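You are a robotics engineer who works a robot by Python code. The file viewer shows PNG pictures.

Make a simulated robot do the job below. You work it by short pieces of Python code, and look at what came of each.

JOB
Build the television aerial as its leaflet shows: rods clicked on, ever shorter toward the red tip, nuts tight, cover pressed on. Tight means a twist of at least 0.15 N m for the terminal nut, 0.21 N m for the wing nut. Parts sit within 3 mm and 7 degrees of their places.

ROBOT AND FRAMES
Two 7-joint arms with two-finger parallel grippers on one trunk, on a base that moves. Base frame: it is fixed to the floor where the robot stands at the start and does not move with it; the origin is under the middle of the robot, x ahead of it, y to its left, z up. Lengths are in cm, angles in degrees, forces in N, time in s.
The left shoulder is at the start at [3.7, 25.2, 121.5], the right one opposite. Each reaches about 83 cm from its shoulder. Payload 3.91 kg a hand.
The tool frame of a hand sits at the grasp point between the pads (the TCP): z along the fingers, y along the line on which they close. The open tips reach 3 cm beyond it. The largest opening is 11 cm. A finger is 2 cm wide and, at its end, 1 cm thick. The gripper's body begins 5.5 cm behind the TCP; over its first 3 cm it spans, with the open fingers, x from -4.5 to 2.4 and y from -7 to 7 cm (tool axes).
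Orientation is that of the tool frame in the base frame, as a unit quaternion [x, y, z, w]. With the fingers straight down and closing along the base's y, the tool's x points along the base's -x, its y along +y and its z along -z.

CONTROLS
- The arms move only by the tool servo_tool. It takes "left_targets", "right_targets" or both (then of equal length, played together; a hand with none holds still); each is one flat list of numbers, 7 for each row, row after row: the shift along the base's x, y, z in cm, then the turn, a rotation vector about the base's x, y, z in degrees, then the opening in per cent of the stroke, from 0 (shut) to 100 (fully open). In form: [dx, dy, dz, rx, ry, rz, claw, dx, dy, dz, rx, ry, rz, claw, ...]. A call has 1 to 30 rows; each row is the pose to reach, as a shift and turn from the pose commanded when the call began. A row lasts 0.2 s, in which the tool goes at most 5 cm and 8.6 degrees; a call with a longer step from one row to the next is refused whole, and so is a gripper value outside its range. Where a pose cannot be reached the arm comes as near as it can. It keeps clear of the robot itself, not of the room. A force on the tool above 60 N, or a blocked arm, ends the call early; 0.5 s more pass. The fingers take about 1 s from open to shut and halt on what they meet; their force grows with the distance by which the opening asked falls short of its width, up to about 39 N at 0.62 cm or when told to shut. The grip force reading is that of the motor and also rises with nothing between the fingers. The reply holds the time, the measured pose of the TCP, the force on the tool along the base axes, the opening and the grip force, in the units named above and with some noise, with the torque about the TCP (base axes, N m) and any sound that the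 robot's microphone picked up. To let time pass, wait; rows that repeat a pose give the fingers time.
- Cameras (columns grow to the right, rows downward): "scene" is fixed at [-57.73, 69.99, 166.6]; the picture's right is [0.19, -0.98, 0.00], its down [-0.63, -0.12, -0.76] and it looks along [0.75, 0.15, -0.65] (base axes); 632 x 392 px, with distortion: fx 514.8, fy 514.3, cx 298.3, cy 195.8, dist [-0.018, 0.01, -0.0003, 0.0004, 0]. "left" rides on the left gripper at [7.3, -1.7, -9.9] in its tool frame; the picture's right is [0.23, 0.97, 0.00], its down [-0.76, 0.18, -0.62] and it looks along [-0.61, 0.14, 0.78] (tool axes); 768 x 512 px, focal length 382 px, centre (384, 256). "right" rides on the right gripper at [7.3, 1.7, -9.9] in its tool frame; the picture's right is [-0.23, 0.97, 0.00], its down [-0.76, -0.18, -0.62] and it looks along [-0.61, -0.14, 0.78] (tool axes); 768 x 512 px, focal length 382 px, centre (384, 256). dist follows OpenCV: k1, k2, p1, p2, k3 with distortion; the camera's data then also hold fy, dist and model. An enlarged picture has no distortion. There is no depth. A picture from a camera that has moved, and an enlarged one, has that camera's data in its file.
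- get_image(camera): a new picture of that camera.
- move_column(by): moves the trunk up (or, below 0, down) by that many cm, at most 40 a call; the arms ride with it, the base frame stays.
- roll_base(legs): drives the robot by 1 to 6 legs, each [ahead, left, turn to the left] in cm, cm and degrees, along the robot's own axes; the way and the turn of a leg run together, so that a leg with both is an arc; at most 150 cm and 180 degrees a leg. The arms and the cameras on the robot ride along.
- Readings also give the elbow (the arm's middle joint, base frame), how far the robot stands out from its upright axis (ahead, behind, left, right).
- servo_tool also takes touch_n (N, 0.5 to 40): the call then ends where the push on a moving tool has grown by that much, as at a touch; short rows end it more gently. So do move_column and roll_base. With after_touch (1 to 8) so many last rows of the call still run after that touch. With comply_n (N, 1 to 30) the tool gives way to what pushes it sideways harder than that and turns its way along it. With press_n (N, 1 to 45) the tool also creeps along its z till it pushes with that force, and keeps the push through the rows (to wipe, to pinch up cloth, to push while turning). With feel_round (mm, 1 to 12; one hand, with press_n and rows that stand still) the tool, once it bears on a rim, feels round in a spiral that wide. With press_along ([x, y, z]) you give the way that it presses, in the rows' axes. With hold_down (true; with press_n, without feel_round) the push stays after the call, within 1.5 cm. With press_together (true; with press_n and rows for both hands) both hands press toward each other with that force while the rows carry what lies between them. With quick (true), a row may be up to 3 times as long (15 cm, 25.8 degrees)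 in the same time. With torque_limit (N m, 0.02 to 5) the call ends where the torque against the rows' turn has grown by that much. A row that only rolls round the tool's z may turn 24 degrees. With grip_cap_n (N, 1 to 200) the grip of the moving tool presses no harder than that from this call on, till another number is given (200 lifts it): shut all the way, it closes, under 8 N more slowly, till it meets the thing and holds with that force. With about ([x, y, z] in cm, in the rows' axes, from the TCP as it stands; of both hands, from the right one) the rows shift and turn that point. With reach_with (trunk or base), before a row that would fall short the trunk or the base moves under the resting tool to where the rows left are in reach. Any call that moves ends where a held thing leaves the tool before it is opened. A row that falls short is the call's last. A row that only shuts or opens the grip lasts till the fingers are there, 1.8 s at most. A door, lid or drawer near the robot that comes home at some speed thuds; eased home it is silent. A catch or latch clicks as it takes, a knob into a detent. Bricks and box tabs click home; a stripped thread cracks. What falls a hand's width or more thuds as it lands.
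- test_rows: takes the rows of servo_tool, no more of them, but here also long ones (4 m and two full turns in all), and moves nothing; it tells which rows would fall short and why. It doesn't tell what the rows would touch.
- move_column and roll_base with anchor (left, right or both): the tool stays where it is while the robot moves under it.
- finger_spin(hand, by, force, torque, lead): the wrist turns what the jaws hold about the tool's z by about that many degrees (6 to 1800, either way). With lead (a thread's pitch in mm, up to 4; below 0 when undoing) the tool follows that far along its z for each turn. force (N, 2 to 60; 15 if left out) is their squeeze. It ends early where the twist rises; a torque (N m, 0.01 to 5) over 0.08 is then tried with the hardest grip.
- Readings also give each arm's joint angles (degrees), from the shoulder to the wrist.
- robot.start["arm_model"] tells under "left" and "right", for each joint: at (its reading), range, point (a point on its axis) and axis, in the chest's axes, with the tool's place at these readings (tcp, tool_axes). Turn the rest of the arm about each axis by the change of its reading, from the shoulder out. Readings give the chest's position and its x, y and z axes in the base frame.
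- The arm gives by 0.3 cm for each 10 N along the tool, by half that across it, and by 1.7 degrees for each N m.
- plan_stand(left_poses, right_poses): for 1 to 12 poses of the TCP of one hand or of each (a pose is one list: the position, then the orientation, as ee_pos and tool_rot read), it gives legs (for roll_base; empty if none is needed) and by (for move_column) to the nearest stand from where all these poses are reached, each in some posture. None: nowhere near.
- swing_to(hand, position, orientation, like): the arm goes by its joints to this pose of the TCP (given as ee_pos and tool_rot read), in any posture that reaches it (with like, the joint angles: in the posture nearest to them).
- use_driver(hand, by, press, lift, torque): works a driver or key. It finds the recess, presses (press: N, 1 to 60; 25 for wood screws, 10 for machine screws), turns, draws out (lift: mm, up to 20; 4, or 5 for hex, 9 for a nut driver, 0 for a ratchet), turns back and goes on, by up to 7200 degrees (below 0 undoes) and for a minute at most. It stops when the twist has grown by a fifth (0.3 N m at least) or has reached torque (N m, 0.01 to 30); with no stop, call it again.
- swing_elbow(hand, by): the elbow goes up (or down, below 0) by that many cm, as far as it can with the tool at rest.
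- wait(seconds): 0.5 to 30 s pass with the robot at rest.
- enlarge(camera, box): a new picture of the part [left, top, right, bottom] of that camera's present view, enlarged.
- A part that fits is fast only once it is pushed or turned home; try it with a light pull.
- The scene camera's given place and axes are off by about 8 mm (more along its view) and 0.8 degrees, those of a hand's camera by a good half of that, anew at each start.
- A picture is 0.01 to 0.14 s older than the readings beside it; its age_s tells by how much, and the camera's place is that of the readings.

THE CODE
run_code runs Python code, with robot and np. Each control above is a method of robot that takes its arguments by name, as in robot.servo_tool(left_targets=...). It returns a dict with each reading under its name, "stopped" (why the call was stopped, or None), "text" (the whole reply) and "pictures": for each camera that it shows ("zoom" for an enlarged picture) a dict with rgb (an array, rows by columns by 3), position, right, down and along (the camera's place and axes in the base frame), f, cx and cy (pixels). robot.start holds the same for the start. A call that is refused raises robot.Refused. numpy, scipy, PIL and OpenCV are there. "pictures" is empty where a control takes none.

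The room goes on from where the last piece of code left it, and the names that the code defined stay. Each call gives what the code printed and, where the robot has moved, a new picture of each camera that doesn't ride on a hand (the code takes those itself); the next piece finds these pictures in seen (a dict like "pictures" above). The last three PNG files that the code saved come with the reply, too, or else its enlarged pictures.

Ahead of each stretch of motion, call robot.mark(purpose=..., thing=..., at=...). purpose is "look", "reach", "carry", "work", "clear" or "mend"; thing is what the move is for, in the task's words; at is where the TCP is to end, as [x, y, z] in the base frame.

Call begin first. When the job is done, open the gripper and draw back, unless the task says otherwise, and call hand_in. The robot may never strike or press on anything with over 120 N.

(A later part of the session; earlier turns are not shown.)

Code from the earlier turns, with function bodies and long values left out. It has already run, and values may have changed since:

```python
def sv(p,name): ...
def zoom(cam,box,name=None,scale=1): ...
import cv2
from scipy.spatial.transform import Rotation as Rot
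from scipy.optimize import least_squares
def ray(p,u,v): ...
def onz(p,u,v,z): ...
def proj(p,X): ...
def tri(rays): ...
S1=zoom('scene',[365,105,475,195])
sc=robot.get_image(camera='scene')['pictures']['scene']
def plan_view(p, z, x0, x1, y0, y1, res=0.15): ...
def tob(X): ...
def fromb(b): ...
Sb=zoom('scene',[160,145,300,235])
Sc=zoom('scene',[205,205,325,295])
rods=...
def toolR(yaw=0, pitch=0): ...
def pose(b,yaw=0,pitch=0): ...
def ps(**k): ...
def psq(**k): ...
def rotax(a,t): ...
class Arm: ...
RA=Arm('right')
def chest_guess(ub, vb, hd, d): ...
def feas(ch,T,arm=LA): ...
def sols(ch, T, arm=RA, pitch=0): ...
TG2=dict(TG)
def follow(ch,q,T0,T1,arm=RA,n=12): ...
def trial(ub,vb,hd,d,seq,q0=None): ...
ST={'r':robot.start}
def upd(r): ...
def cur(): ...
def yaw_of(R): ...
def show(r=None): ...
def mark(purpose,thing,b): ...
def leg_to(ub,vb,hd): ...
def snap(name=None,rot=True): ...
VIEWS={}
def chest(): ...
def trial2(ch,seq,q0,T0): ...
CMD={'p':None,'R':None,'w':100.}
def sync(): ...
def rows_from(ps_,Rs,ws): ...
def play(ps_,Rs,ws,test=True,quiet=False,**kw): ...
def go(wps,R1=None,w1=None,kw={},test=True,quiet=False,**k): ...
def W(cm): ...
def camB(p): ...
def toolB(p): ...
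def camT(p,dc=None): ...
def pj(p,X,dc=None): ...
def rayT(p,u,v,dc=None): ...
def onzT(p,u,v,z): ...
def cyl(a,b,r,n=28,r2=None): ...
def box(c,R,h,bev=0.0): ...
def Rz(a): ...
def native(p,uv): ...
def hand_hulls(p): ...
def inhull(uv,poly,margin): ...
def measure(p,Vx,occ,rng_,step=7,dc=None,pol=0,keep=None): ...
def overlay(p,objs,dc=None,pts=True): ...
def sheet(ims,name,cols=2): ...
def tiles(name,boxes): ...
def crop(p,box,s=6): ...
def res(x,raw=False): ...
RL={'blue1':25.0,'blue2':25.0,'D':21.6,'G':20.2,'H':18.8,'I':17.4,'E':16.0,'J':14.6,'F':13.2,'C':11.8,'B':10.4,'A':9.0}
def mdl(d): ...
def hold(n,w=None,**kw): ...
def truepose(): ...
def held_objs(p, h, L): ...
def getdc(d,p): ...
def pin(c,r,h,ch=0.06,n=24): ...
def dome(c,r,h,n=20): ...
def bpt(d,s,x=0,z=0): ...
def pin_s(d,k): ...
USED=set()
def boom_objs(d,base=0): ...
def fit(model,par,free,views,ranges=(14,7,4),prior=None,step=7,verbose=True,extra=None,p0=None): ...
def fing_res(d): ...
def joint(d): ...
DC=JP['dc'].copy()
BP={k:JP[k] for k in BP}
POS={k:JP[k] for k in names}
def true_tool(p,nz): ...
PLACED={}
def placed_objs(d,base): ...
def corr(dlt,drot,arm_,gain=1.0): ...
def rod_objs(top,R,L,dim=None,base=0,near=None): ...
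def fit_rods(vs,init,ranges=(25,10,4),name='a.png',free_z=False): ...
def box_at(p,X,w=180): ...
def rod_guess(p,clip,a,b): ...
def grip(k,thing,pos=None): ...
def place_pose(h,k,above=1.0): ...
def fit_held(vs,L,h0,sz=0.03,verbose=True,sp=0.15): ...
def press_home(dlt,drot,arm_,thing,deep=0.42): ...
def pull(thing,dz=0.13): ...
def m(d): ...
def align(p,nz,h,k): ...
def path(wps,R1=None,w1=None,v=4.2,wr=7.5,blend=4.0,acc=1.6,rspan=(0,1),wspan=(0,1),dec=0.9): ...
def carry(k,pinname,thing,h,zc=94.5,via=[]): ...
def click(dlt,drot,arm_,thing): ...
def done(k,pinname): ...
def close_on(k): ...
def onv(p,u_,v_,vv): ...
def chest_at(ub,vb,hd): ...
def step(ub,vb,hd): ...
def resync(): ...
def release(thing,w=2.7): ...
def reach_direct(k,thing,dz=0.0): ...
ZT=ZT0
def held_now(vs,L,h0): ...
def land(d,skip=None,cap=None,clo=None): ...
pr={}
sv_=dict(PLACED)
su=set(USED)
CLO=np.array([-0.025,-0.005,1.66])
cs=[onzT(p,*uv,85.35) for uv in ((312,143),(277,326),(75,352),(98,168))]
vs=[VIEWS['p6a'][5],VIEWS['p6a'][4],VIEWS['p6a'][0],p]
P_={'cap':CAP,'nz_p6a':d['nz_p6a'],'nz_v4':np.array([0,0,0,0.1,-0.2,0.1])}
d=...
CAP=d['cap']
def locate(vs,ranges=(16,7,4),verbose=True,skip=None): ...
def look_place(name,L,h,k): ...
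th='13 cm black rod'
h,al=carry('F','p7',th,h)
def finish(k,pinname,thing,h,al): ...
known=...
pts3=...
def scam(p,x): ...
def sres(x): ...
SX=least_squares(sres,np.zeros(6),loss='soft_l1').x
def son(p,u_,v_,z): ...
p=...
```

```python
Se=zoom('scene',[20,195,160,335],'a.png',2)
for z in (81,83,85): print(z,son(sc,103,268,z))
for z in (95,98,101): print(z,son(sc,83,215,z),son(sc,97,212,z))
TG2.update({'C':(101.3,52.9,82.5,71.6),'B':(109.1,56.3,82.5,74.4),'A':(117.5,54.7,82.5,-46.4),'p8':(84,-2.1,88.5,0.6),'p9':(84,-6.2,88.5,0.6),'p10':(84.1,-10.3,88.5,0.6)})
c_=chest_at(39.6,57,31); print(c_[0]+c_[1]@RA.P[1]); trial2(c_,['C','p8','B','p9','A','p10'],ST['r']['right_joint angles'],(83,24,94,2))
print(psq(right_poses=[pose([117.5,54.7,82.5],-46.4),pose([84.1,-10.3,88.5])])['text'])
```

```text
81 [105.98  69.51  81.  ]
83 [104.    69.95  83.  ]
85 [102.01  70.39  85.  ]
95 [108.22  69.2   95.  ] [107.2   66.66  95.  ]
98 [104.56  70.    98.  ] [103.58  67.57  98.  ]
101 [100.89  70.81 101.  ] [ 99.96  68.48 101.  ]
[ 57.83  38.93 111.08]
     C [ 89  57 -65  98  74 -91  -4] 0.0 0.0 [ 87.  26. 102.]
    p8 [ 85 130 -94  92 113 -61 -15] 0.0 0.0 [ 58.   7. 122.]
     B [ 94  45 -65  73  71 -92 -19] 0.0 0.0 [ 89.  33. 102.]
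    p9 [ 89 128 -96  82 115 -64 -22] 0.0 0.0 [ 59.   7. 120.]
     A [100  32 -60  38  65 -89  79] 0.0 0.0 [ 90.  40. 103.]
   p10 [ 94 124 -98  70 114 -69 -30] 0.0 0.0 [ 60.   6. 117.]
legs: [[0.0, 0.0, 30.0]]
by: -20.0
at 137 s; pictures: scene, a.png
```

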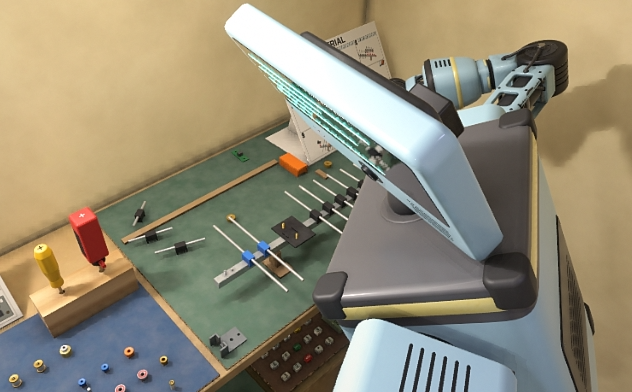

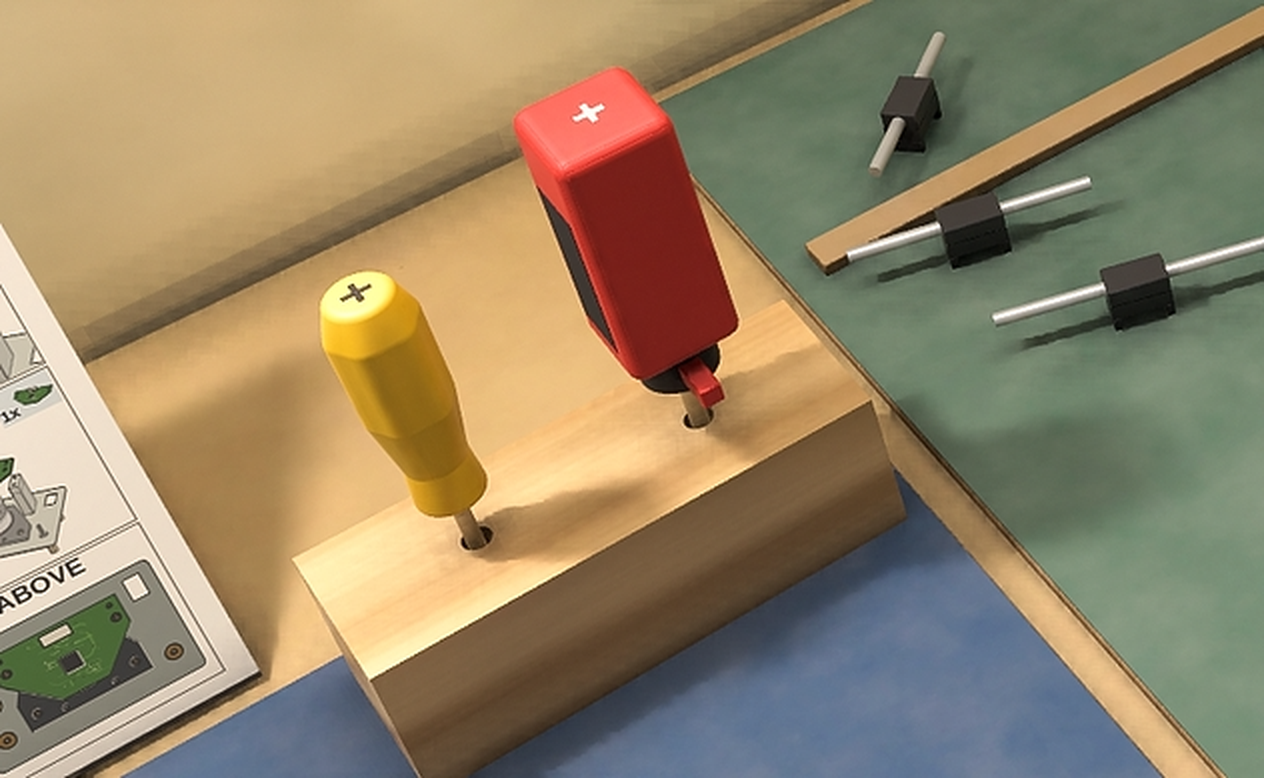

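```python
BIAS=np.array([-0.06,-0.005,0])
release(th)
go([CMD['p']+[0,0,5.5]],quiet=True,dec=1.5)
th='12 cm black rod'
mark('reach',th,[101.3,52.9,82.5])
step(39.6,57,31); resync()
go([[98,48,93.5],[101.2,52.5,87.5]],toolR(71.6),rspan=(0,0.97),wr=8.3)
P6=snap('b.png')
T=tiles('v6',[box_at(P6,np.r_[POS['C'][:2],ZT-0.8]),box_at(P6,np.r_[POS['B'][:2],ZT-0.8],210),box_at(P6,np.r_[POS['A'][:2],ZT-0.8],210),[290,0,470,120]])
d=fit_rods(T,{k:POS[k] for k in 'CBA'},free_z=True)
```

```text
t 141.1 tcp [85.93 24.27 94.15] yaw 2.66 zax [-0.0016, -0.0081, -1.0] F [-0.22  0.46 -0.2 ] M [-0.01 -0.01 -0.01] w 2.74 g 0.0 stop None
   q [ 94 123 -72 132  98 -80  39] elb [ 62.   6. 119.] base [39.13 56.86] hd 31.0
cmd [85.18 24.31 94.21] yaw 2.66
sync [85.75 24.3  94.05] [85.93 24.27 94.15] 2.73
t 144.0 tcp [101.09  52.7   87.55] yaw 71.79 zax [-0.0003, 0.002, -1.0] F [-0.26  0.18 -0.7 ] M [-0.02 -0.02  0.01] w 2.74 g 0.0 stop None
   q [ 95  59 -65 101  79 -96  -2] elb [ 87.  25. 104.] base [39.13 56.9 ] hd 31.0
    ["right joints allow a turn about the tool's z of: [170.0, -170.0]"]
fit n 362 med|r| 0.43 inl 0.68
{'C': [101.26, 52.97, -108.36], 'B': [137.67, 157.34, -112.13], 'A': [117.58, 54.77, -46.75], 'zt': 80.75}
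at 144 s; pictures: scene, b.png, a.png
```

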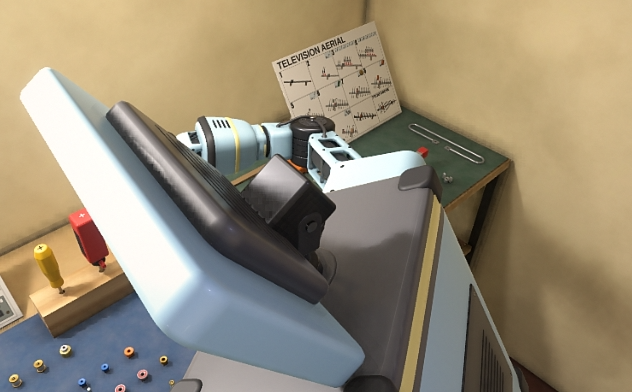

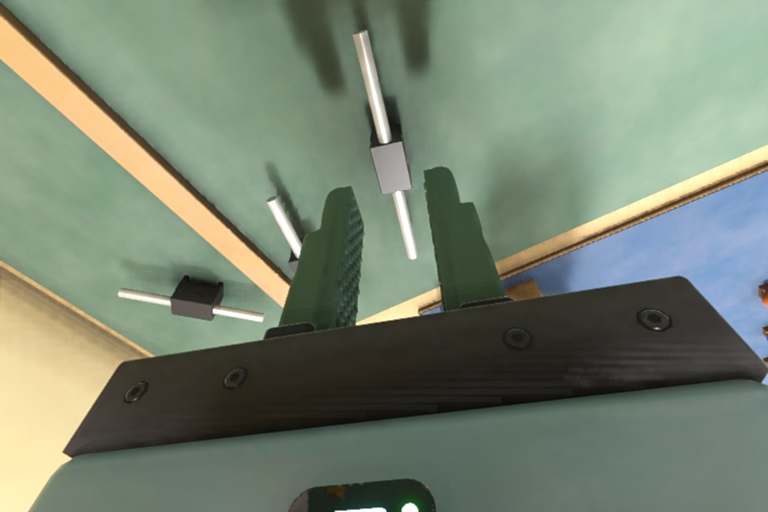

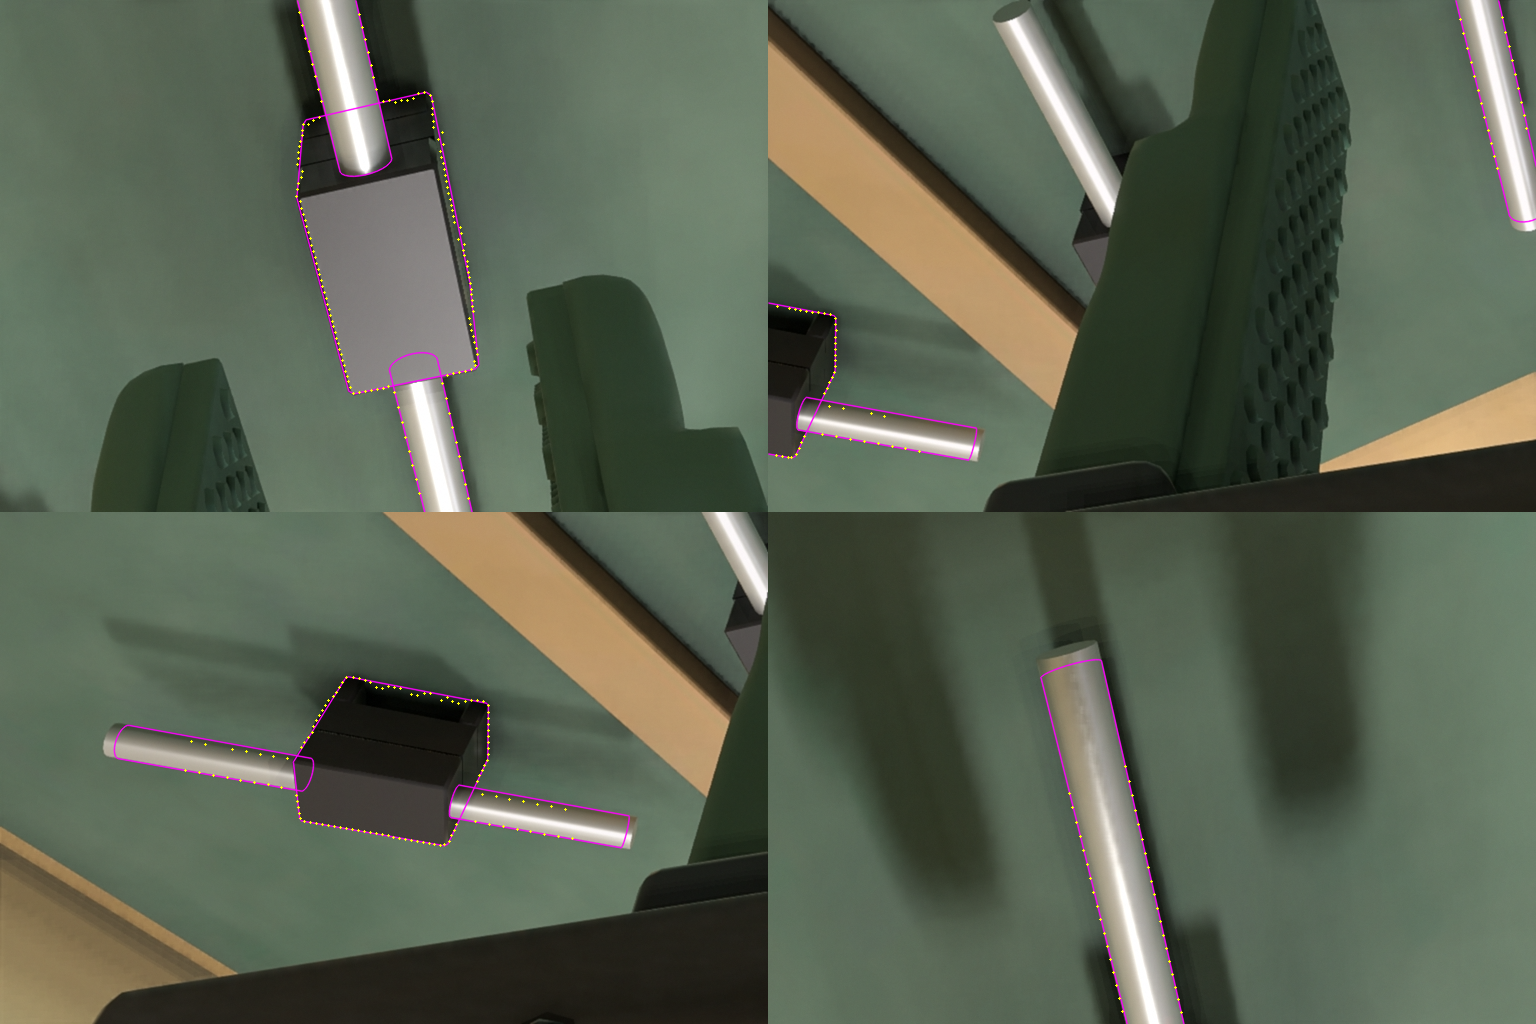

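```python
Sdip=zoom('scene',[400,110,495,175],'c.png',2)
POS['C']=np.array([101.27,52.96,71.64]); POS['A']=np.array([117.57,54.74,-46.6]); POS['B']=np.array([109.1,56.33,74.36])
resync()
u,v,yw=POS['C']; g=np.array([u,v,ZT+1.78]); mark('reach',th,g)
go([[u,v,85],g],toolR(yw),None,v=2.4,acc=1.1,blend=1.5,quiet=True)
h=close_on('C')
def carry(k,pinname,thing,h,zc=94.5,via=[]):
    hh=np.array(h); hh[3:5]=0
    g,Rg=place_pose(hh,pinname,1.25); g=g+BIAS; p0_=CMD['p'].copy()
    mark('carry',thing,g-[0,0,1.25])
    go([[p0_[0],p0_[1],zc]]+via+[[g[0],g[1],zc],g],Rg,blend=4,v=4.6,rspan=(0.12,0.85))
    return look_place(pinname+'a',RL[k],h,pinname)
h,al=carry('C','p8',th,h); finish('C','p8',th,h,al)
```

```text
sync [101.    52.48  87.64] [101.09  52.7   87.55] 71.80
grip w 1.5 F [ 0.24 -0.32 -0.1 ] tcp [101.34  52.87  82.53] hz 1.77 held [ 0.04 -0.    1.7   0.01  0.01 -0.09]
t 149.9 tcp [84.11 -1.99 89.76] yaw 0.56 zax [-0.0036, -0.0027, -1.0] F [ 0.64 -0.52 -0.3 ] M [-0.01 -0.01  0.03] w 1.5 g 39.1 stop None
   q [100 132 -93  93 102 -73 -10] elb [ 56.   6. 117.] base [39.13 56.9 ] hd 31.0
    ["right joints allow a turn about the tool's z of: [210.0, -160.0]"]
fit n 822 med|r| 0.48 inl 0.83
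held [ 0.03 -0.    1.71  0.   -0.02 -0.03] nz [ 0.11  0.13  0.13  0.04 -0.24  0.01] 
 to go [-0.02  0.01 -1.16] rot [ 0.03 -0.06  0.11]
t 157.9 tcp [84.05 -2.1  88.59] yaw 0.36 zax [-0.0036, -0.0027, -1.0] F [-2.   1.5  3.3] M [ 0.03  0.01 -0.01] w 1.5 g 39.0 stop stopped in row 2 (right hand): it sank and bears again, or is held from two sides; the commanded pose is now the measured one
   q [100 131 -95  92 102 -71 -11] elb [ 56.   6. 117.] base [39.13 56.9 ] hd 31.0
    ['right_mean force: [0.03, -0.63, 7.07]', "right joints allow a turn about the tool's z of: [210.0, -160.0]", 'the right tool went since the first touch: [-0.11, -0.01, -0.69]', 'heard: snap', 'stopped in row 2 (right hand): it sank and bears again, or is held from two sides; the commanded pose is now the measured one']
above seat -0.07
pull: mean F [-2.31  2.2   0.31] rose 0.00 []
fit n 901 med|r| 0.46 inl 0.90
held [ 0.02 -0.    1.71  0.03 -0.02  0.02] nz [ 0.02  0.07  0.13  0.01 -0.1   0.01] 
 to go [-0.   -0.02 -0.01] rot [ 0.01 -0.19  0.16]
at 159 s; pictures: scene, c.png, a.png
```

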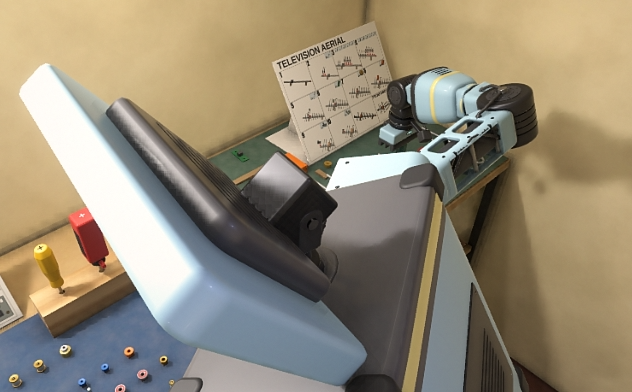

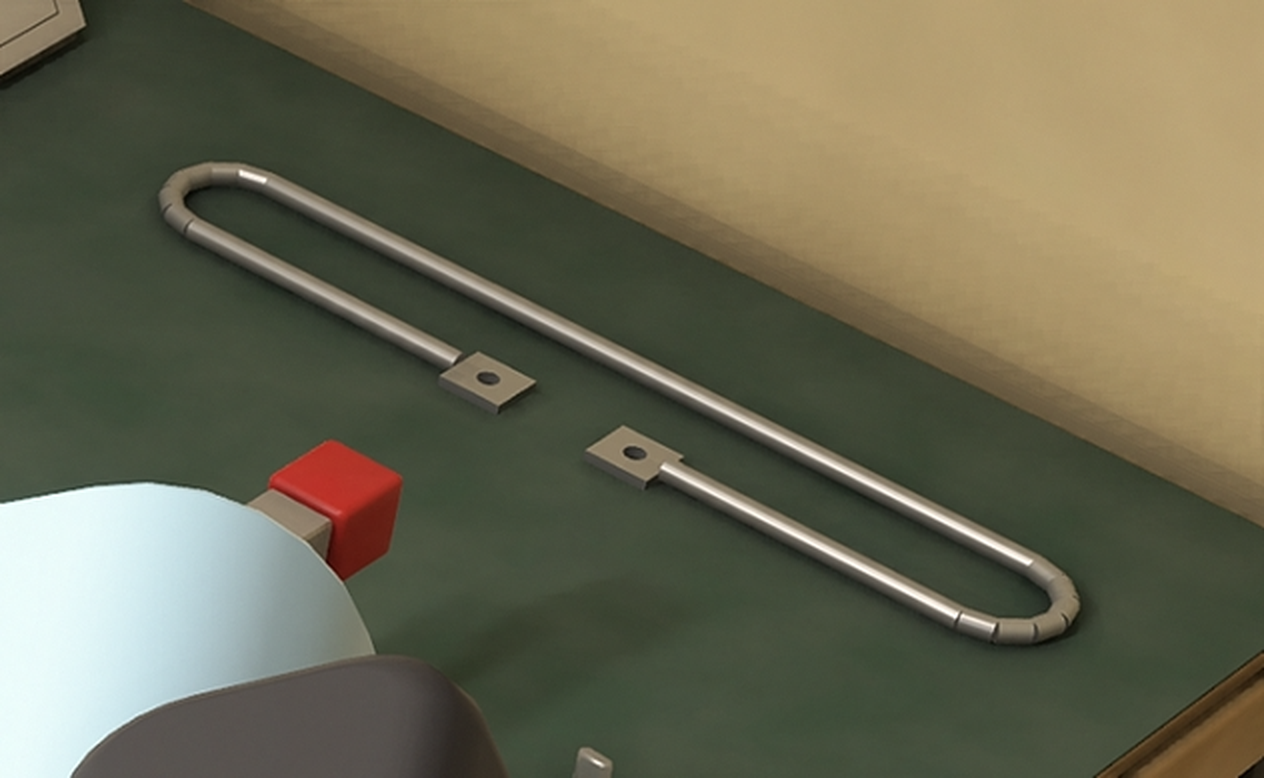

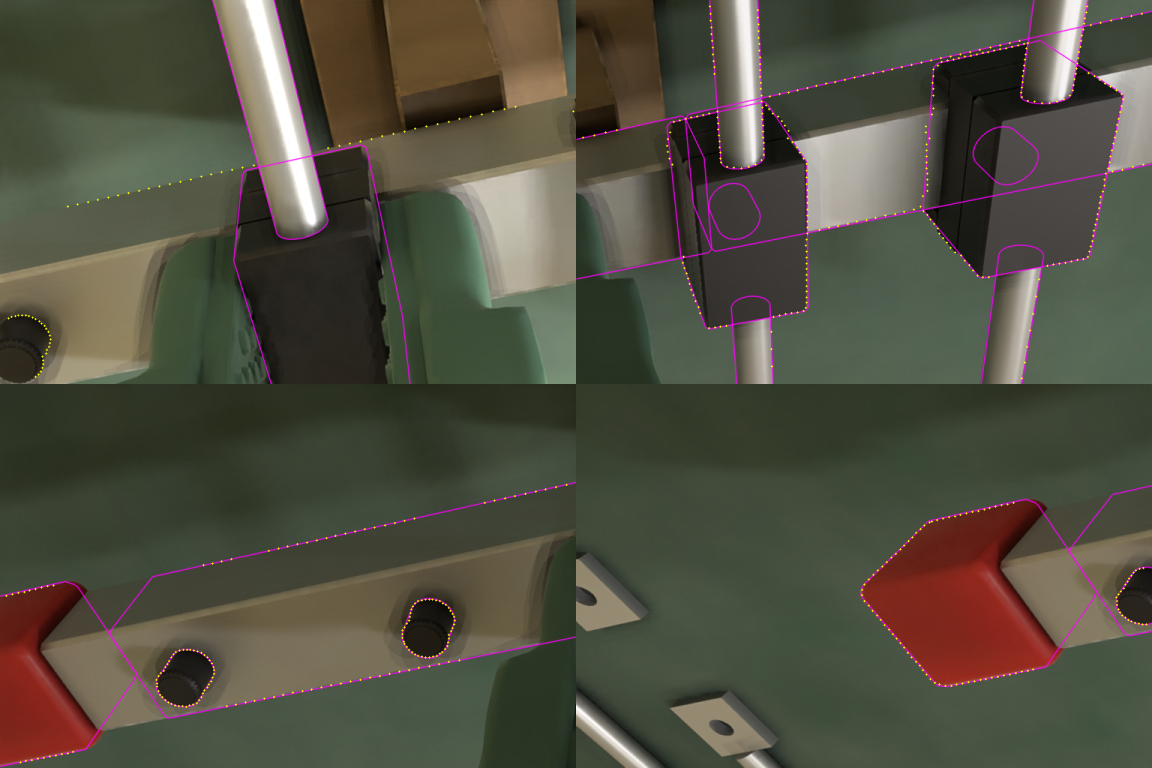

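```python
BIAS=np.array([-0.08,0.04,0])
def pull(thing,dz=0.14):
    dz=dz+0.035*max(0,ST['r']['right_ft_force'][2]-0.5)
    mark('work',thing,CMD['p']+[0,0,dz]); z0=cur()[0][2]
    r=play([CMD['p']+[0,0,dz]]*3,[CMD['R']]*3,[CMD['w']]*3,test=False,quiet=True)
    print('pull: mean F',tob(r['right_mean force']),'rose %.2f'%(cur()[0][2]-z0),[l for l in r['text'].split('\n') if 'heard' in l])
    return r
release(th)
th='10 cm black rod'
reach_direct('B',th); show(); h=close_on('B')
h,al=carry('B','p9',th,h); finish('B','p9',th,h,al)
```

```text
t 163.8 tcp [109.32  56.28  82.34] yaw 74.51 zax [0.0023, -0.0016, -1.0] F [-0.66 -0.12  0.  ] M [-0.01 -0.01 -0.04] w 2.7 g 0.0 stop None
   q [ 97  45 -70  73  74 -90 -18] elb [ 90.  33. 102.] base [39.13 56.9 ] hd 31.0
    ["right joints allow a turn about the tool's z of: [190.0, -150.0]"]
grip w 1.53 F [ 0.2 -1.1 -0.5] tcp [109.33  56.29  82.35] hz 1.64 held [ 0.04 -0.    1.64 -0.    0.01 -0.46]
t 169.1 tcp [84.13 -6.14 89.57] yaw 0.36 zax [-0.0009, 0.0027, -1.0] F [-0.52  0.86 -0.4 ] M [ 0.03 -0.   -0.02] w 1.53 g 39.1 stop None
   q [102 129 -94  82 104 -74 -18] elb [ 57.   6. 116.] base [39.13 56.9 ] hd 31.0
    ["right joints allow a turn about the tool's z of: [220.0, -150.0]"]
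fit n 850 med|r| 0.49 inl 0.88
held [ 0.   -0.01  1.69  0.03 -0.03 -0.32] nz [ 0.15  0.13  0.07  0.06 -0.05  0.08] 
 to go [-0.04  0.04 -1.06] rot [-0.21 -0.13  0.05]
t 172.0 tcp [84.11 -6.12 88.59] yaw 0.36 zax [0.0, -0.0045, -1.0] F [-1.38  1.84  2.3 ] M [ 0.06 -0.01  0.  ] w 1.53 g 39.0 stop stopped in row 2 (right hand): it sank and bears again, or is held from two sides; the commanded pose is now the measured one
   q [102 129 -96  82 103 -72 -18] elb [ 57.   6. 116.] base [39.13 56.9 ] hd 31.0
    ['right_mean force: [0.35, 0.07, 4.98]', "right joints allow a turn about the tool's z of: [220.0, -150.0]", 'the right tool went since the first touch: [0.02, -0.01, -0.08]', 'heard: snap', 'stopped in row 2 (right hand): it sank and bears again, or is held from two sides; the commanded pose is now the measured one']
above seat -0.11
pull: mean F [-2.13  2.13 -2.17] rose 0.00 []
fit n 812 med|r| 0.43 inl 0.92
held [-0.   -0.01  1.7   0.05 -0.02 -0.18] nz [ 0.13  0.13  0.03 -0.02 -0.09 -0.01] 
 to go [-0.06  0.03  0.03] rot [ 0.19 -0.12  0.12]
at 173 s; pictures: scene, a.png
```

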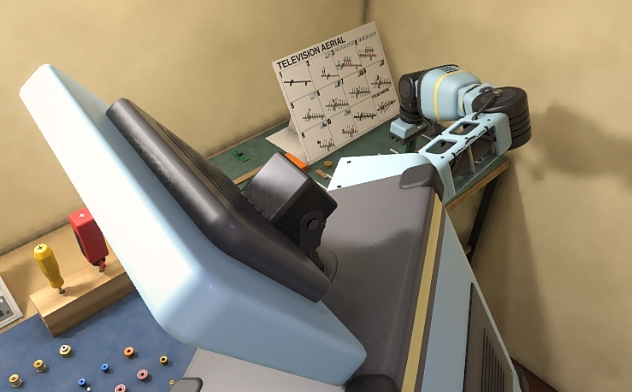

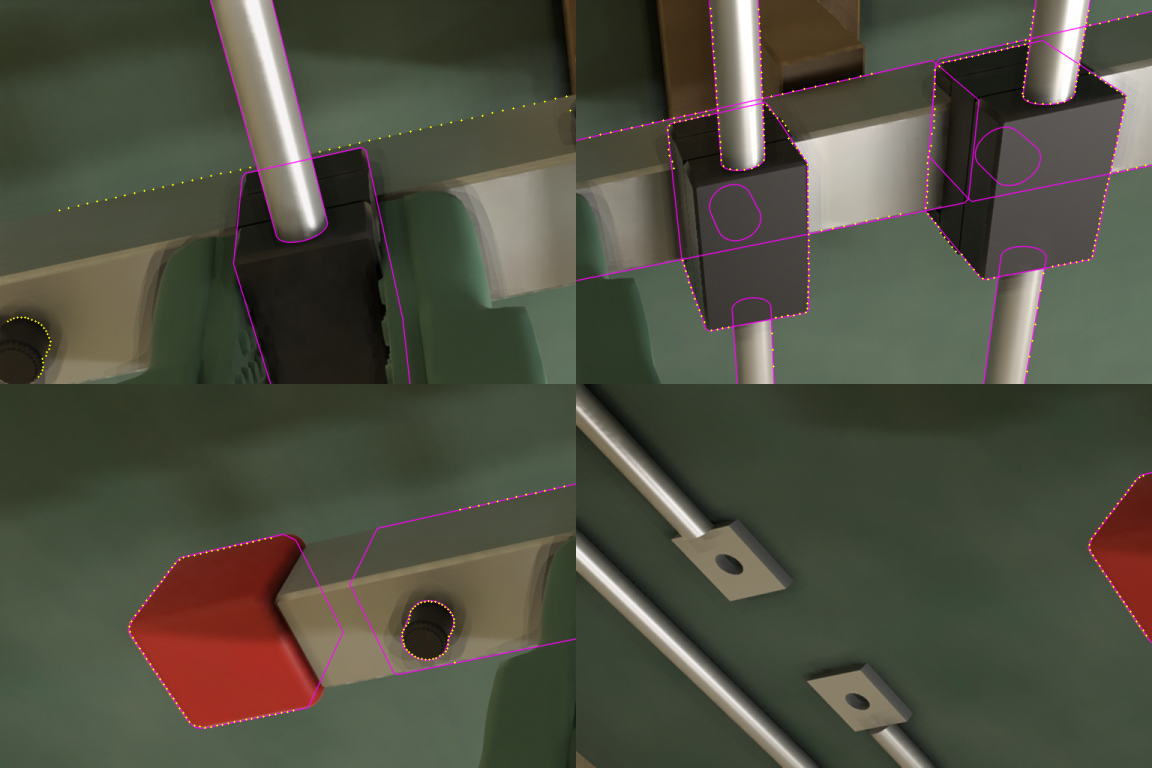

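```python
release(th)
th='shortest black rod'
reach_direct('A',th,0.18); show(); h=close_on('A')
h,al=carry('A','p10',th,h); finish('A','p10',th,h,al)
PA=snap('b.png')
```

```text
t 177.8 tcp [117.7   54.6   82.52] yaw -46.73 zax [-0.001, 0.0043, -1.0] F [-0.1 -0.7  0.4] M [ 0.02 -0.02 -0.04] w 2.73 g 0.1 stop None
   q [102  33 -67  38  71 -88  80] elb [ 91.  40. 104.] base [39.13 56.9 ] hd 31.0
    ["right joints allow a turn about the tool's z of: [90.0, -250.0]"]
grip w 1.5 F [ 0.18  0.26 -0.3 ] tcp [117.71  54.6   82.54] hz 1.86 held [-0.03 -0.01  1.9   0.01 -0.06  0.02]
t 183.4 tcp [ 84.21 -10.43  89.81] yaw 0.36 zax [-0.0018, 0.0009, -1.0] F [ 0.58  0.06 -0.1 ] M [-0.01  0.01 -0.01] w 1.5 g 39.1 stop None
   q [104 126 -95  70 105 -77 -27] elb [ 58.   6. 115.] base [39.13 56.9 ] hd 31.0
    ["right joints allow a turn about the tool's z of: [220.0, -140.0]"]
fit n 700 med|r| 0.55 inl 0.85
held [-0.   -0.01  1.85  0.   -0.05  0.03] nz [ 0.09  0.19  0.07 -0.   -0.16  0.01] 
 to go [ 0.08  0.19 -1.13] rot [-0.16 -0.26  0.35]
t 186.4 tcp [ 84.05 -10.25  88.82] yaw 0.72 zax [-0.0036, 0.0018, -1.0] F [-0.84  1.12  3.1 ] M [0.08 0.06 0.  ] w 1.5 g 38.8 stop stopped in row 2 (right hand): it sank and bears again, or is held from two sides; the commanded pose is now the measured one
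   q [105 125 -97  70 105 -75 -27] elb [ 59.   6. 115.] base [39.13 56.9 ] hd 31.0
    ['right_mean force: [0.33, -0.76, 4.98]', "right joints allow a turn about the tool's z of: [220.0, -140.0]", 'the right tool went since the first touch: [0.01, -0.05, -0.08]', 'heard: snap', 'stopped in row 2 (right hand): it sank and bears again, or is held from two sides; the commanded pose is now the measured one']
above seat -0.07
pull: mean F [-2.91  2.13 -1.93] rose 0.00 []
fit n 666 med|r| 0.56 inl 0.89
held [-0.01 -0.01  1.86  0.06 -0.06  0.05] nz [ 0.12  0.23  0.1  -0.02 -0.03  0.04] 
 to go [-0.04  0.02  0.03] rot [-0.19 -0.21 -0.12]
at 187 s; pictures: scene, a.png, b.png
```

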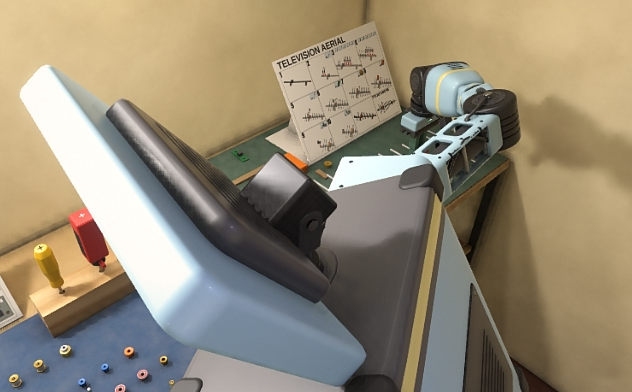

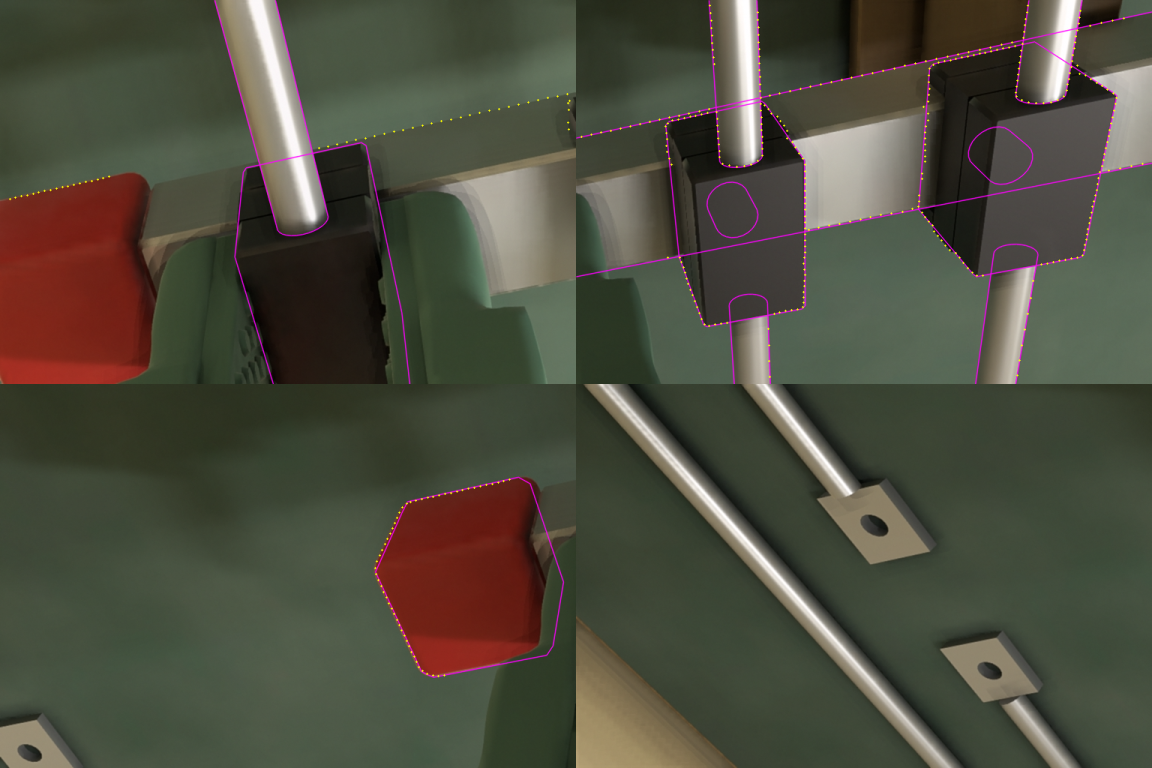

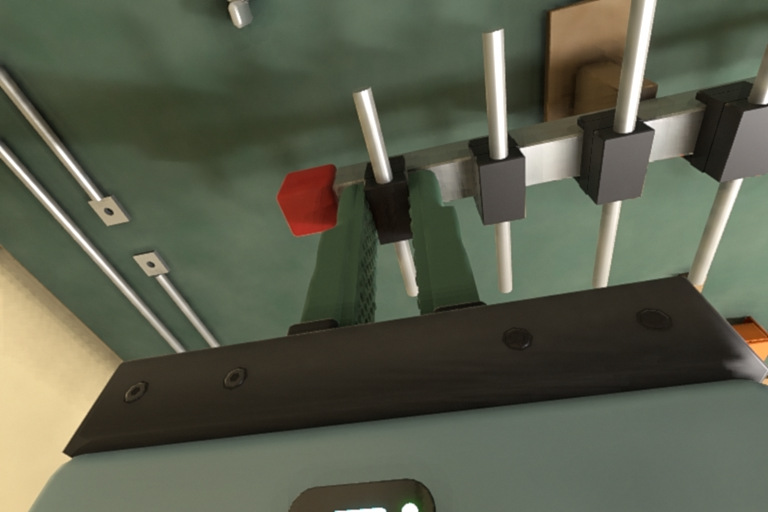

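```python
ZB=ZT-2.3
print('wall',son(sc,462,320,0),son(sc,555,388,0))
DD=np.array([2.2,1.0,0.85,0.0,0.4,3.2,0.3,0.33,11.0])  # hole x, plate half-length, half-width, plate bottom, plate top, bar offset, tube r, hole r, straight half-length
def dip_objs(o,R,dd=None,base=0):
    hx,hl,hw,z0,z1,off,r,hr,Ls=DD if dd is None else dd
    P=lambda x,y,z: o+R@np.array([x,y,z]); out=[]
    for s in(-1,1): out.append(dict(V=box(P(s*hx,0,(z0+z1)/2),R,[hl,hw,(z1-z0)/2]),occ=[base+4+(s>0)],step=5))
    for s in(-1,1): out.append(dict(V=cyl(P(s*hx,0,z1-0.001),P(s*hx,0,z1),hr),pol=1,step=4))
    for s in(-1,1):
        out.append(dict(V=cyl(P(s*(hx+hl),0,r),P(s*Ls,0,r),r),pol=-1,step=12,keep=lambda X:(np.abs((X-o)@R[:,0])>hx+hl+0.3)&(np.abs((X-o)@R[:,0])<Ls-0.5)))
    for xa,xb in((-Ls,-4),(-4,4),(4,Ls)):
        out.append(dict(V=cyl(P(xa,-off,r),P(xb,-off,r),r),pol=-1,step=12,keep=lambda X,xa=xa,xb=xb:((X-o)@R[:,0]>xa+0.2)&((X-o)@R[:,0]<xb-0.2)))
    return out
vs=[VIEWS['v4'][i] for i in(4,3,6)]+[VIEWS['v5'][i] for i in(3,4)]+VIEWS['g_J'][3:6]+[VIEWS['p10c'][5]]
for p in vs: p['occ']=[]
Jocc=[o['V'] for o in rod_objs(np.r_[POS['J'][:2],ZT+0.1],Rz(POS['J'][2]),14.8)]
for p in vs[:-1]: p['occ']=Jocc
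P_={'x':[87.33,-28.43,ZB+0.08,0.6],'dd':DD}; pr={'dd':[.03,.1,.1,.1,.1,.1,.02,.05,.001],'x':[.3,.3,.06,1]}
for nm in('v4','v5','g_J','p10c'): P_['nz_'+nm]=np.zeros(6); pr['nz_'+nm]=[.07]*6
dm=lambda d:dip_objs(d['x'][:3],Rz(d['x'][3]),d['dd'])
d=fit(dm,P_,list(P_),vs,ranges=(16,8,4),prior=pr); print({k:np.round(v,3).tolist() for k,v in d.items()})
sheet([overlay(p,dm(d),getdc(d,p)) for p in (vs[0],vs[3],vs[5],vs[-1])],'a.png'); DFIT=d
TG2.update({'dip':(92.5,-30,81.5,0.6),'diph':(92.5,-30,93,0.6),'tD':(88.8,33,88.7,0.6),'t':(83.6,34.7,89.5,0.6),'th':(83.6,34.7,95,0.6),'pcb':(123.2,19.5,81.8,-3),'brk':(74.3,58.5,82,90),'stud':(83.4,52.5,89,90),'stud0':(83.4,52.5,89,0),'wing':(75.7,-14.7,82,0),'cov':(108,12.3,83,0)})
for st in [(39.4,31,40),(39.4,36,42)]:
    c_=chest_at(*st); print(st,c_[0]+c_[1]@RA.P[1]); trial2(c_,['diph','dip','diph','tD','pcb','th','t','nut1','t','nut2','t','cov','t','brk','stud','wing','stud0'],ST['r']['right_joint angles'],(92,-28,94,10))
```

```text
wall [ 69.13 -40.82   0.  ] [ 31.01 -41.     0.  ]
fit n 2034 med|r| 0.11 inl 1.00
{'x': [87.272, -28.43, 78.549, 0.794], 'dd': [2.2, 0.905, 0.803, 0.288, 0.295, 3.188, 0.301, 0.287, 11.0], 'nz_v4': [0.035, 0.0, 0.019, 0.047, -0.055, 0.119], 'nz_v5': [0.028, -0.009, 0.028, -0.017, -0.007, 0.016], 'nz_g_J': [-0.044, -0.05, 0.007, -0.016, -0.041, -0.137], 'nz_p10c': [0.059, 0.056, -0.076, -0.036, 0.117, 0.007]}
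(39.4, 31, 40) [ 60.89  16.2  111.11]
  diph [101 129 -92  70 106 -80 -22] 0.0 0.0 [ 65. -16. 117.]
   dip [ 112  124 -112   66  106  -67  -23] 0.0 0.0 [ 67. -17. 112.]
  diph [101 129 -92  70 106 -80 -22] 0.0 0.0 [ 65. -16. 117.]
    tD [  80   65  -52  130   79 -101   98] 0.0 0.0 [ 90.   3. 102.]
   pcb [ 98  50 -60  31  72 -86  22] 0.0 0.0 [ 93.  12. 104.]
    th [ 106   63  -69  136   93 -101  112] 0.0 0.0 [ 92.   6. 108.]
     t [102  64 -77 136  83 -94 111] 0.0 0.0 [ 92.   5. 107.]
  nut1 [ 94  56 -73  95  76 -87  77] 0.0 0.0 [ 92.   9. 103.]
     t [100  63 -74 136  83 -95 111] 0.0 0.0 [ 92.   5. 106.]
  nut2 [ 62 106 -65 104  97 -58  40] 0.0 0.0 [ 80. -10. 117.]
     t [  88   61  -61  136   81 -101  110] 0.0 0.0 [ 91.   5. 103.]
   cov [ 69  88 -54  94  87 -76  46] 0.0 0.0 [ 85.  -7. 109.]
     t [ 92  62 -66 136  82 -99 110] 0.0 0.0 [ 92.   5. 104.]
   brk [105  16 -92 101  76 -87  35] 0.0 0.0 [ 89.  32. 103.]
  stud [112  33 -86 107  84 -92  24] 0.0 0.0 [ 93.  23. 108.]
  wing [  70  142 -115  123  106  -24    1] 0.0 11.9 [ 62. -12. 129.]
 stud0 [113  33 -88 107  85 -90 114] 0.0 11.9 [ 93.  23. 108.]
(39.4, 36, 42) [ 61.39  21.95 111.11]
  diph [110 125 -92  50 100 -86 -34] 0.0 0.0 [ 69. -11. 114.]
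   dip [ 129  123 -112   45   96  -77  -36] 0.0 0.0 [ 70. -10. 107.]
  diph [111 125 -92  50  99 -87 -34] 0.0 0.0 [ 69. -11. 113.]
    tD [ 69  80 -44 136  82 -93  93] 0.0 0.0 [ 88.   2. 107.]
   pcb [ 91  58 -52  36  70 -87  19] 0.0 0.0 [ 93.  14. 104.]
    th [107  77 -70 141  96 -98 106] 2.1 2.1 [ 90.   5. 110.]
     t [ 128   77 -106  141   87  -84  105] 2.2 2.4 [ 90.   5. 112.]
  nut1 [ 88  67 -68 102  77 -86  75] 0.0 0.0 [ 91.   9. 104.]
     t [105  77 -82 141  85 -90 105] 2.2 2.2 [ 90.   5. 109.]
  nut2 [ 68 112 -77 101 103 -53  29] 0.0 1.7 [ 79.  -5. 119.]
     t [103  77 -79 141  85 -90 105] 2.2 2.2 [ 90.   5. 109.]
   cov [ 63  98 -57  93  96 -67  38] 0.0 0.6 [ 84.  -3. 114.]
     t [ 92  76 -68 141  85 -93 105] 2.2 2.2 [ 90.   5. 107.]
   brk [104  26 -92 114  75 -88  40] 0.0 1.5 [ 92.  33. 103.]
  stud [110  44 -85 119  84 -92  27] 0.0 0.0 [ 95.  24. 107.]
  wing [  76  144 -121  112  119  -29  -18] 0.0 12.0 [ 61.  -7. 127.]
 stud0 [114  44 -90 119  85 -89 117] 0.0 12.0 [ 95.  24. 109.]
at 187 s; pictures: a.png
```

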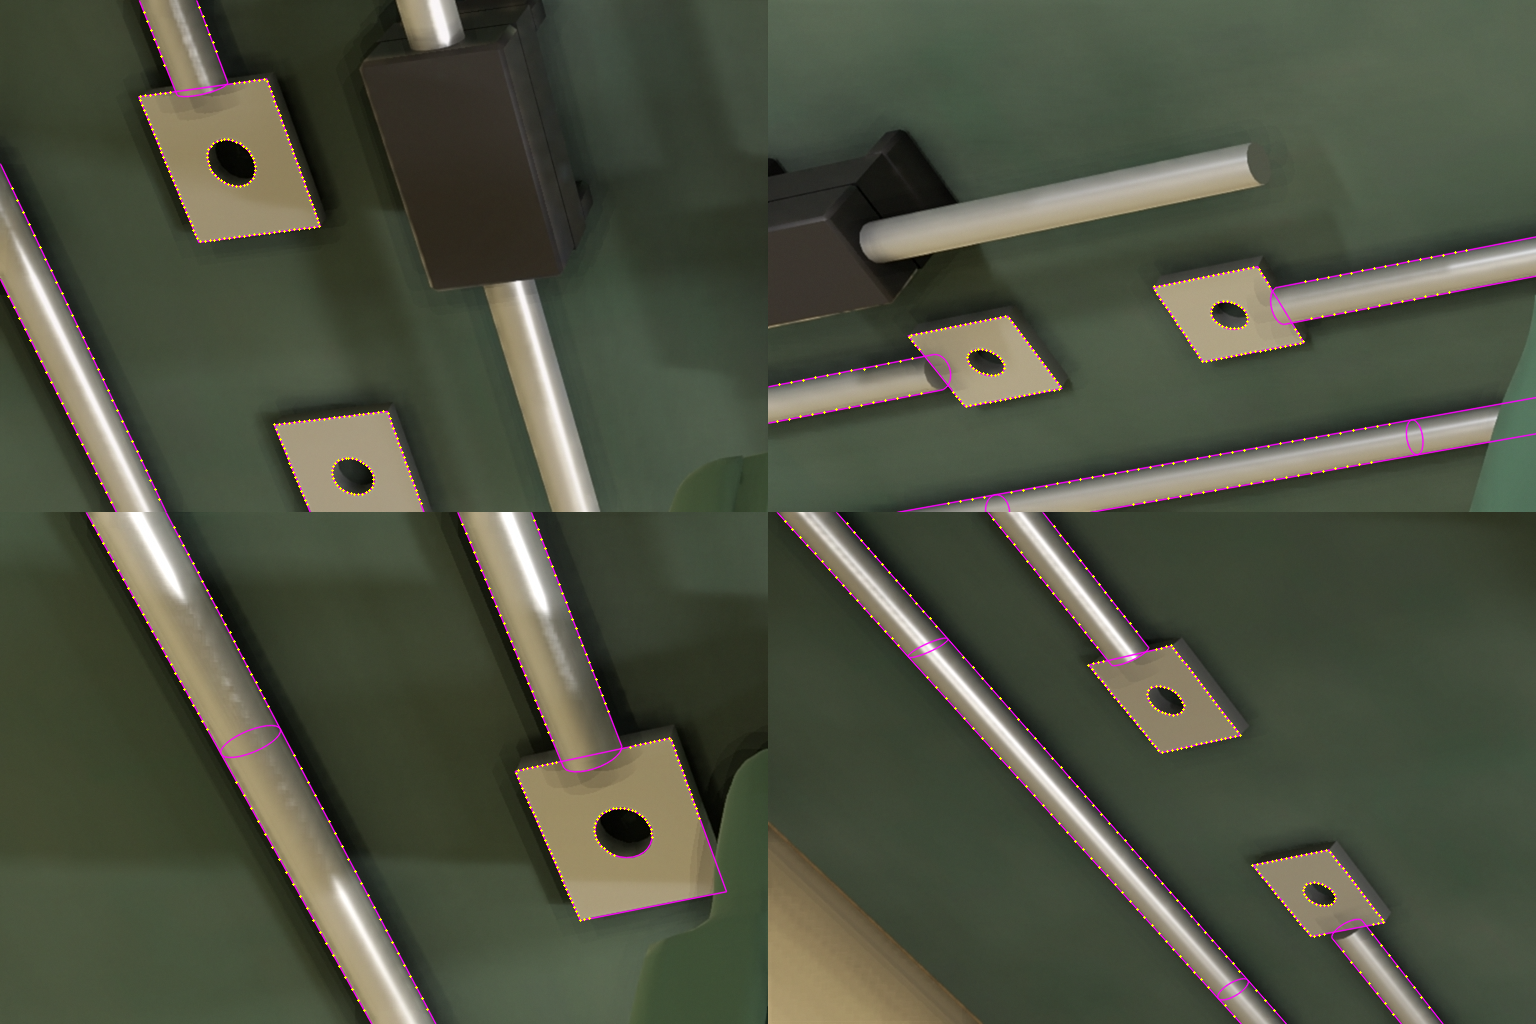

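```python
DD=DFIT['dd'].copy(); DD[3]=0.285; DO=DFIT['x'].copy()
release(th)
go([CMD['p']+[0,0,5.5]],quiet=True,dec=1.5)
th='loop (folded dipole)'
gd=DO[:3]+Rz(DO[3])@np.array([5.2,-1.595,3.0]); print(gd)
mark('reach',th,gd)
step(39.4,31.3,40); resync()
go([gd+[0,0.1,6],gd+[0,0,2.0]],toolR(DO[3]),W(5.0),v=3,blend=2,rspan=(0,0.8),wspan=(0,0.6))
P7=snap('b.png')
T=tiles('v7',[[300,0,540,160],[200,0,440,160],[260,120,500,280]])
dm=lambda d:dip_objs(d['x'][:3],Rz(d['x'][3]))
d=fit(dm,{'x':DO},['x'],T,ranges=(25,8,4),prior={'x':[.3,.3,.15,1]}); print(d['x'],'tool',toolB(T[0])[0])
sheet([overlay(p,dm(d)) for p in T[:3]],'a.png')
```

```text
[ 92.49 -29.95  81.55]
t 191.6 tcp [ 94.3  -28.11  94.17] yaw 9.65 zax [-0.006, 0.0067, -1.0] F [-0.14  0.52 -0.2 ] M [-0.02 -0.03  0.  ] w 2.72 g 0.0 stop None
   q [100 127 -88  70 105 -82 -28] elb [ 66. -16. 117.] base [39.33 31.26] hd 39.6
cmd [ 93.79 -28.42  94.55] yaw 9.32
sync [ 94.23 -28.09  94.42] [ 94.3  -28.11  94.17] 9.67
t 193.3 tcp [ 92.62 -29.95  83.7 ] yaw 0.82 zax [-0.0027, -0.0009, -1.0] F [ 0.52 -0.36 -0.5 ] M [-0.01 -0.03  0.  ] w 5.0 g 0.2 stop None
   q [ 110  124 -108   66  106  -69  -23] elb [ 67. -16. 113.] base [39.33 31.23] hd 39.6
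    ["right joints allow a turn about the tool's z of: [220.0, -150.0]"]
fit n 644 med|r| 0.19 inl 1.00
[ 87.25 -28.48  78.54   0.83] tool [ 92.54 -30.04  83.67]
at 193 s; pictures: scene, b.png, a.png
```

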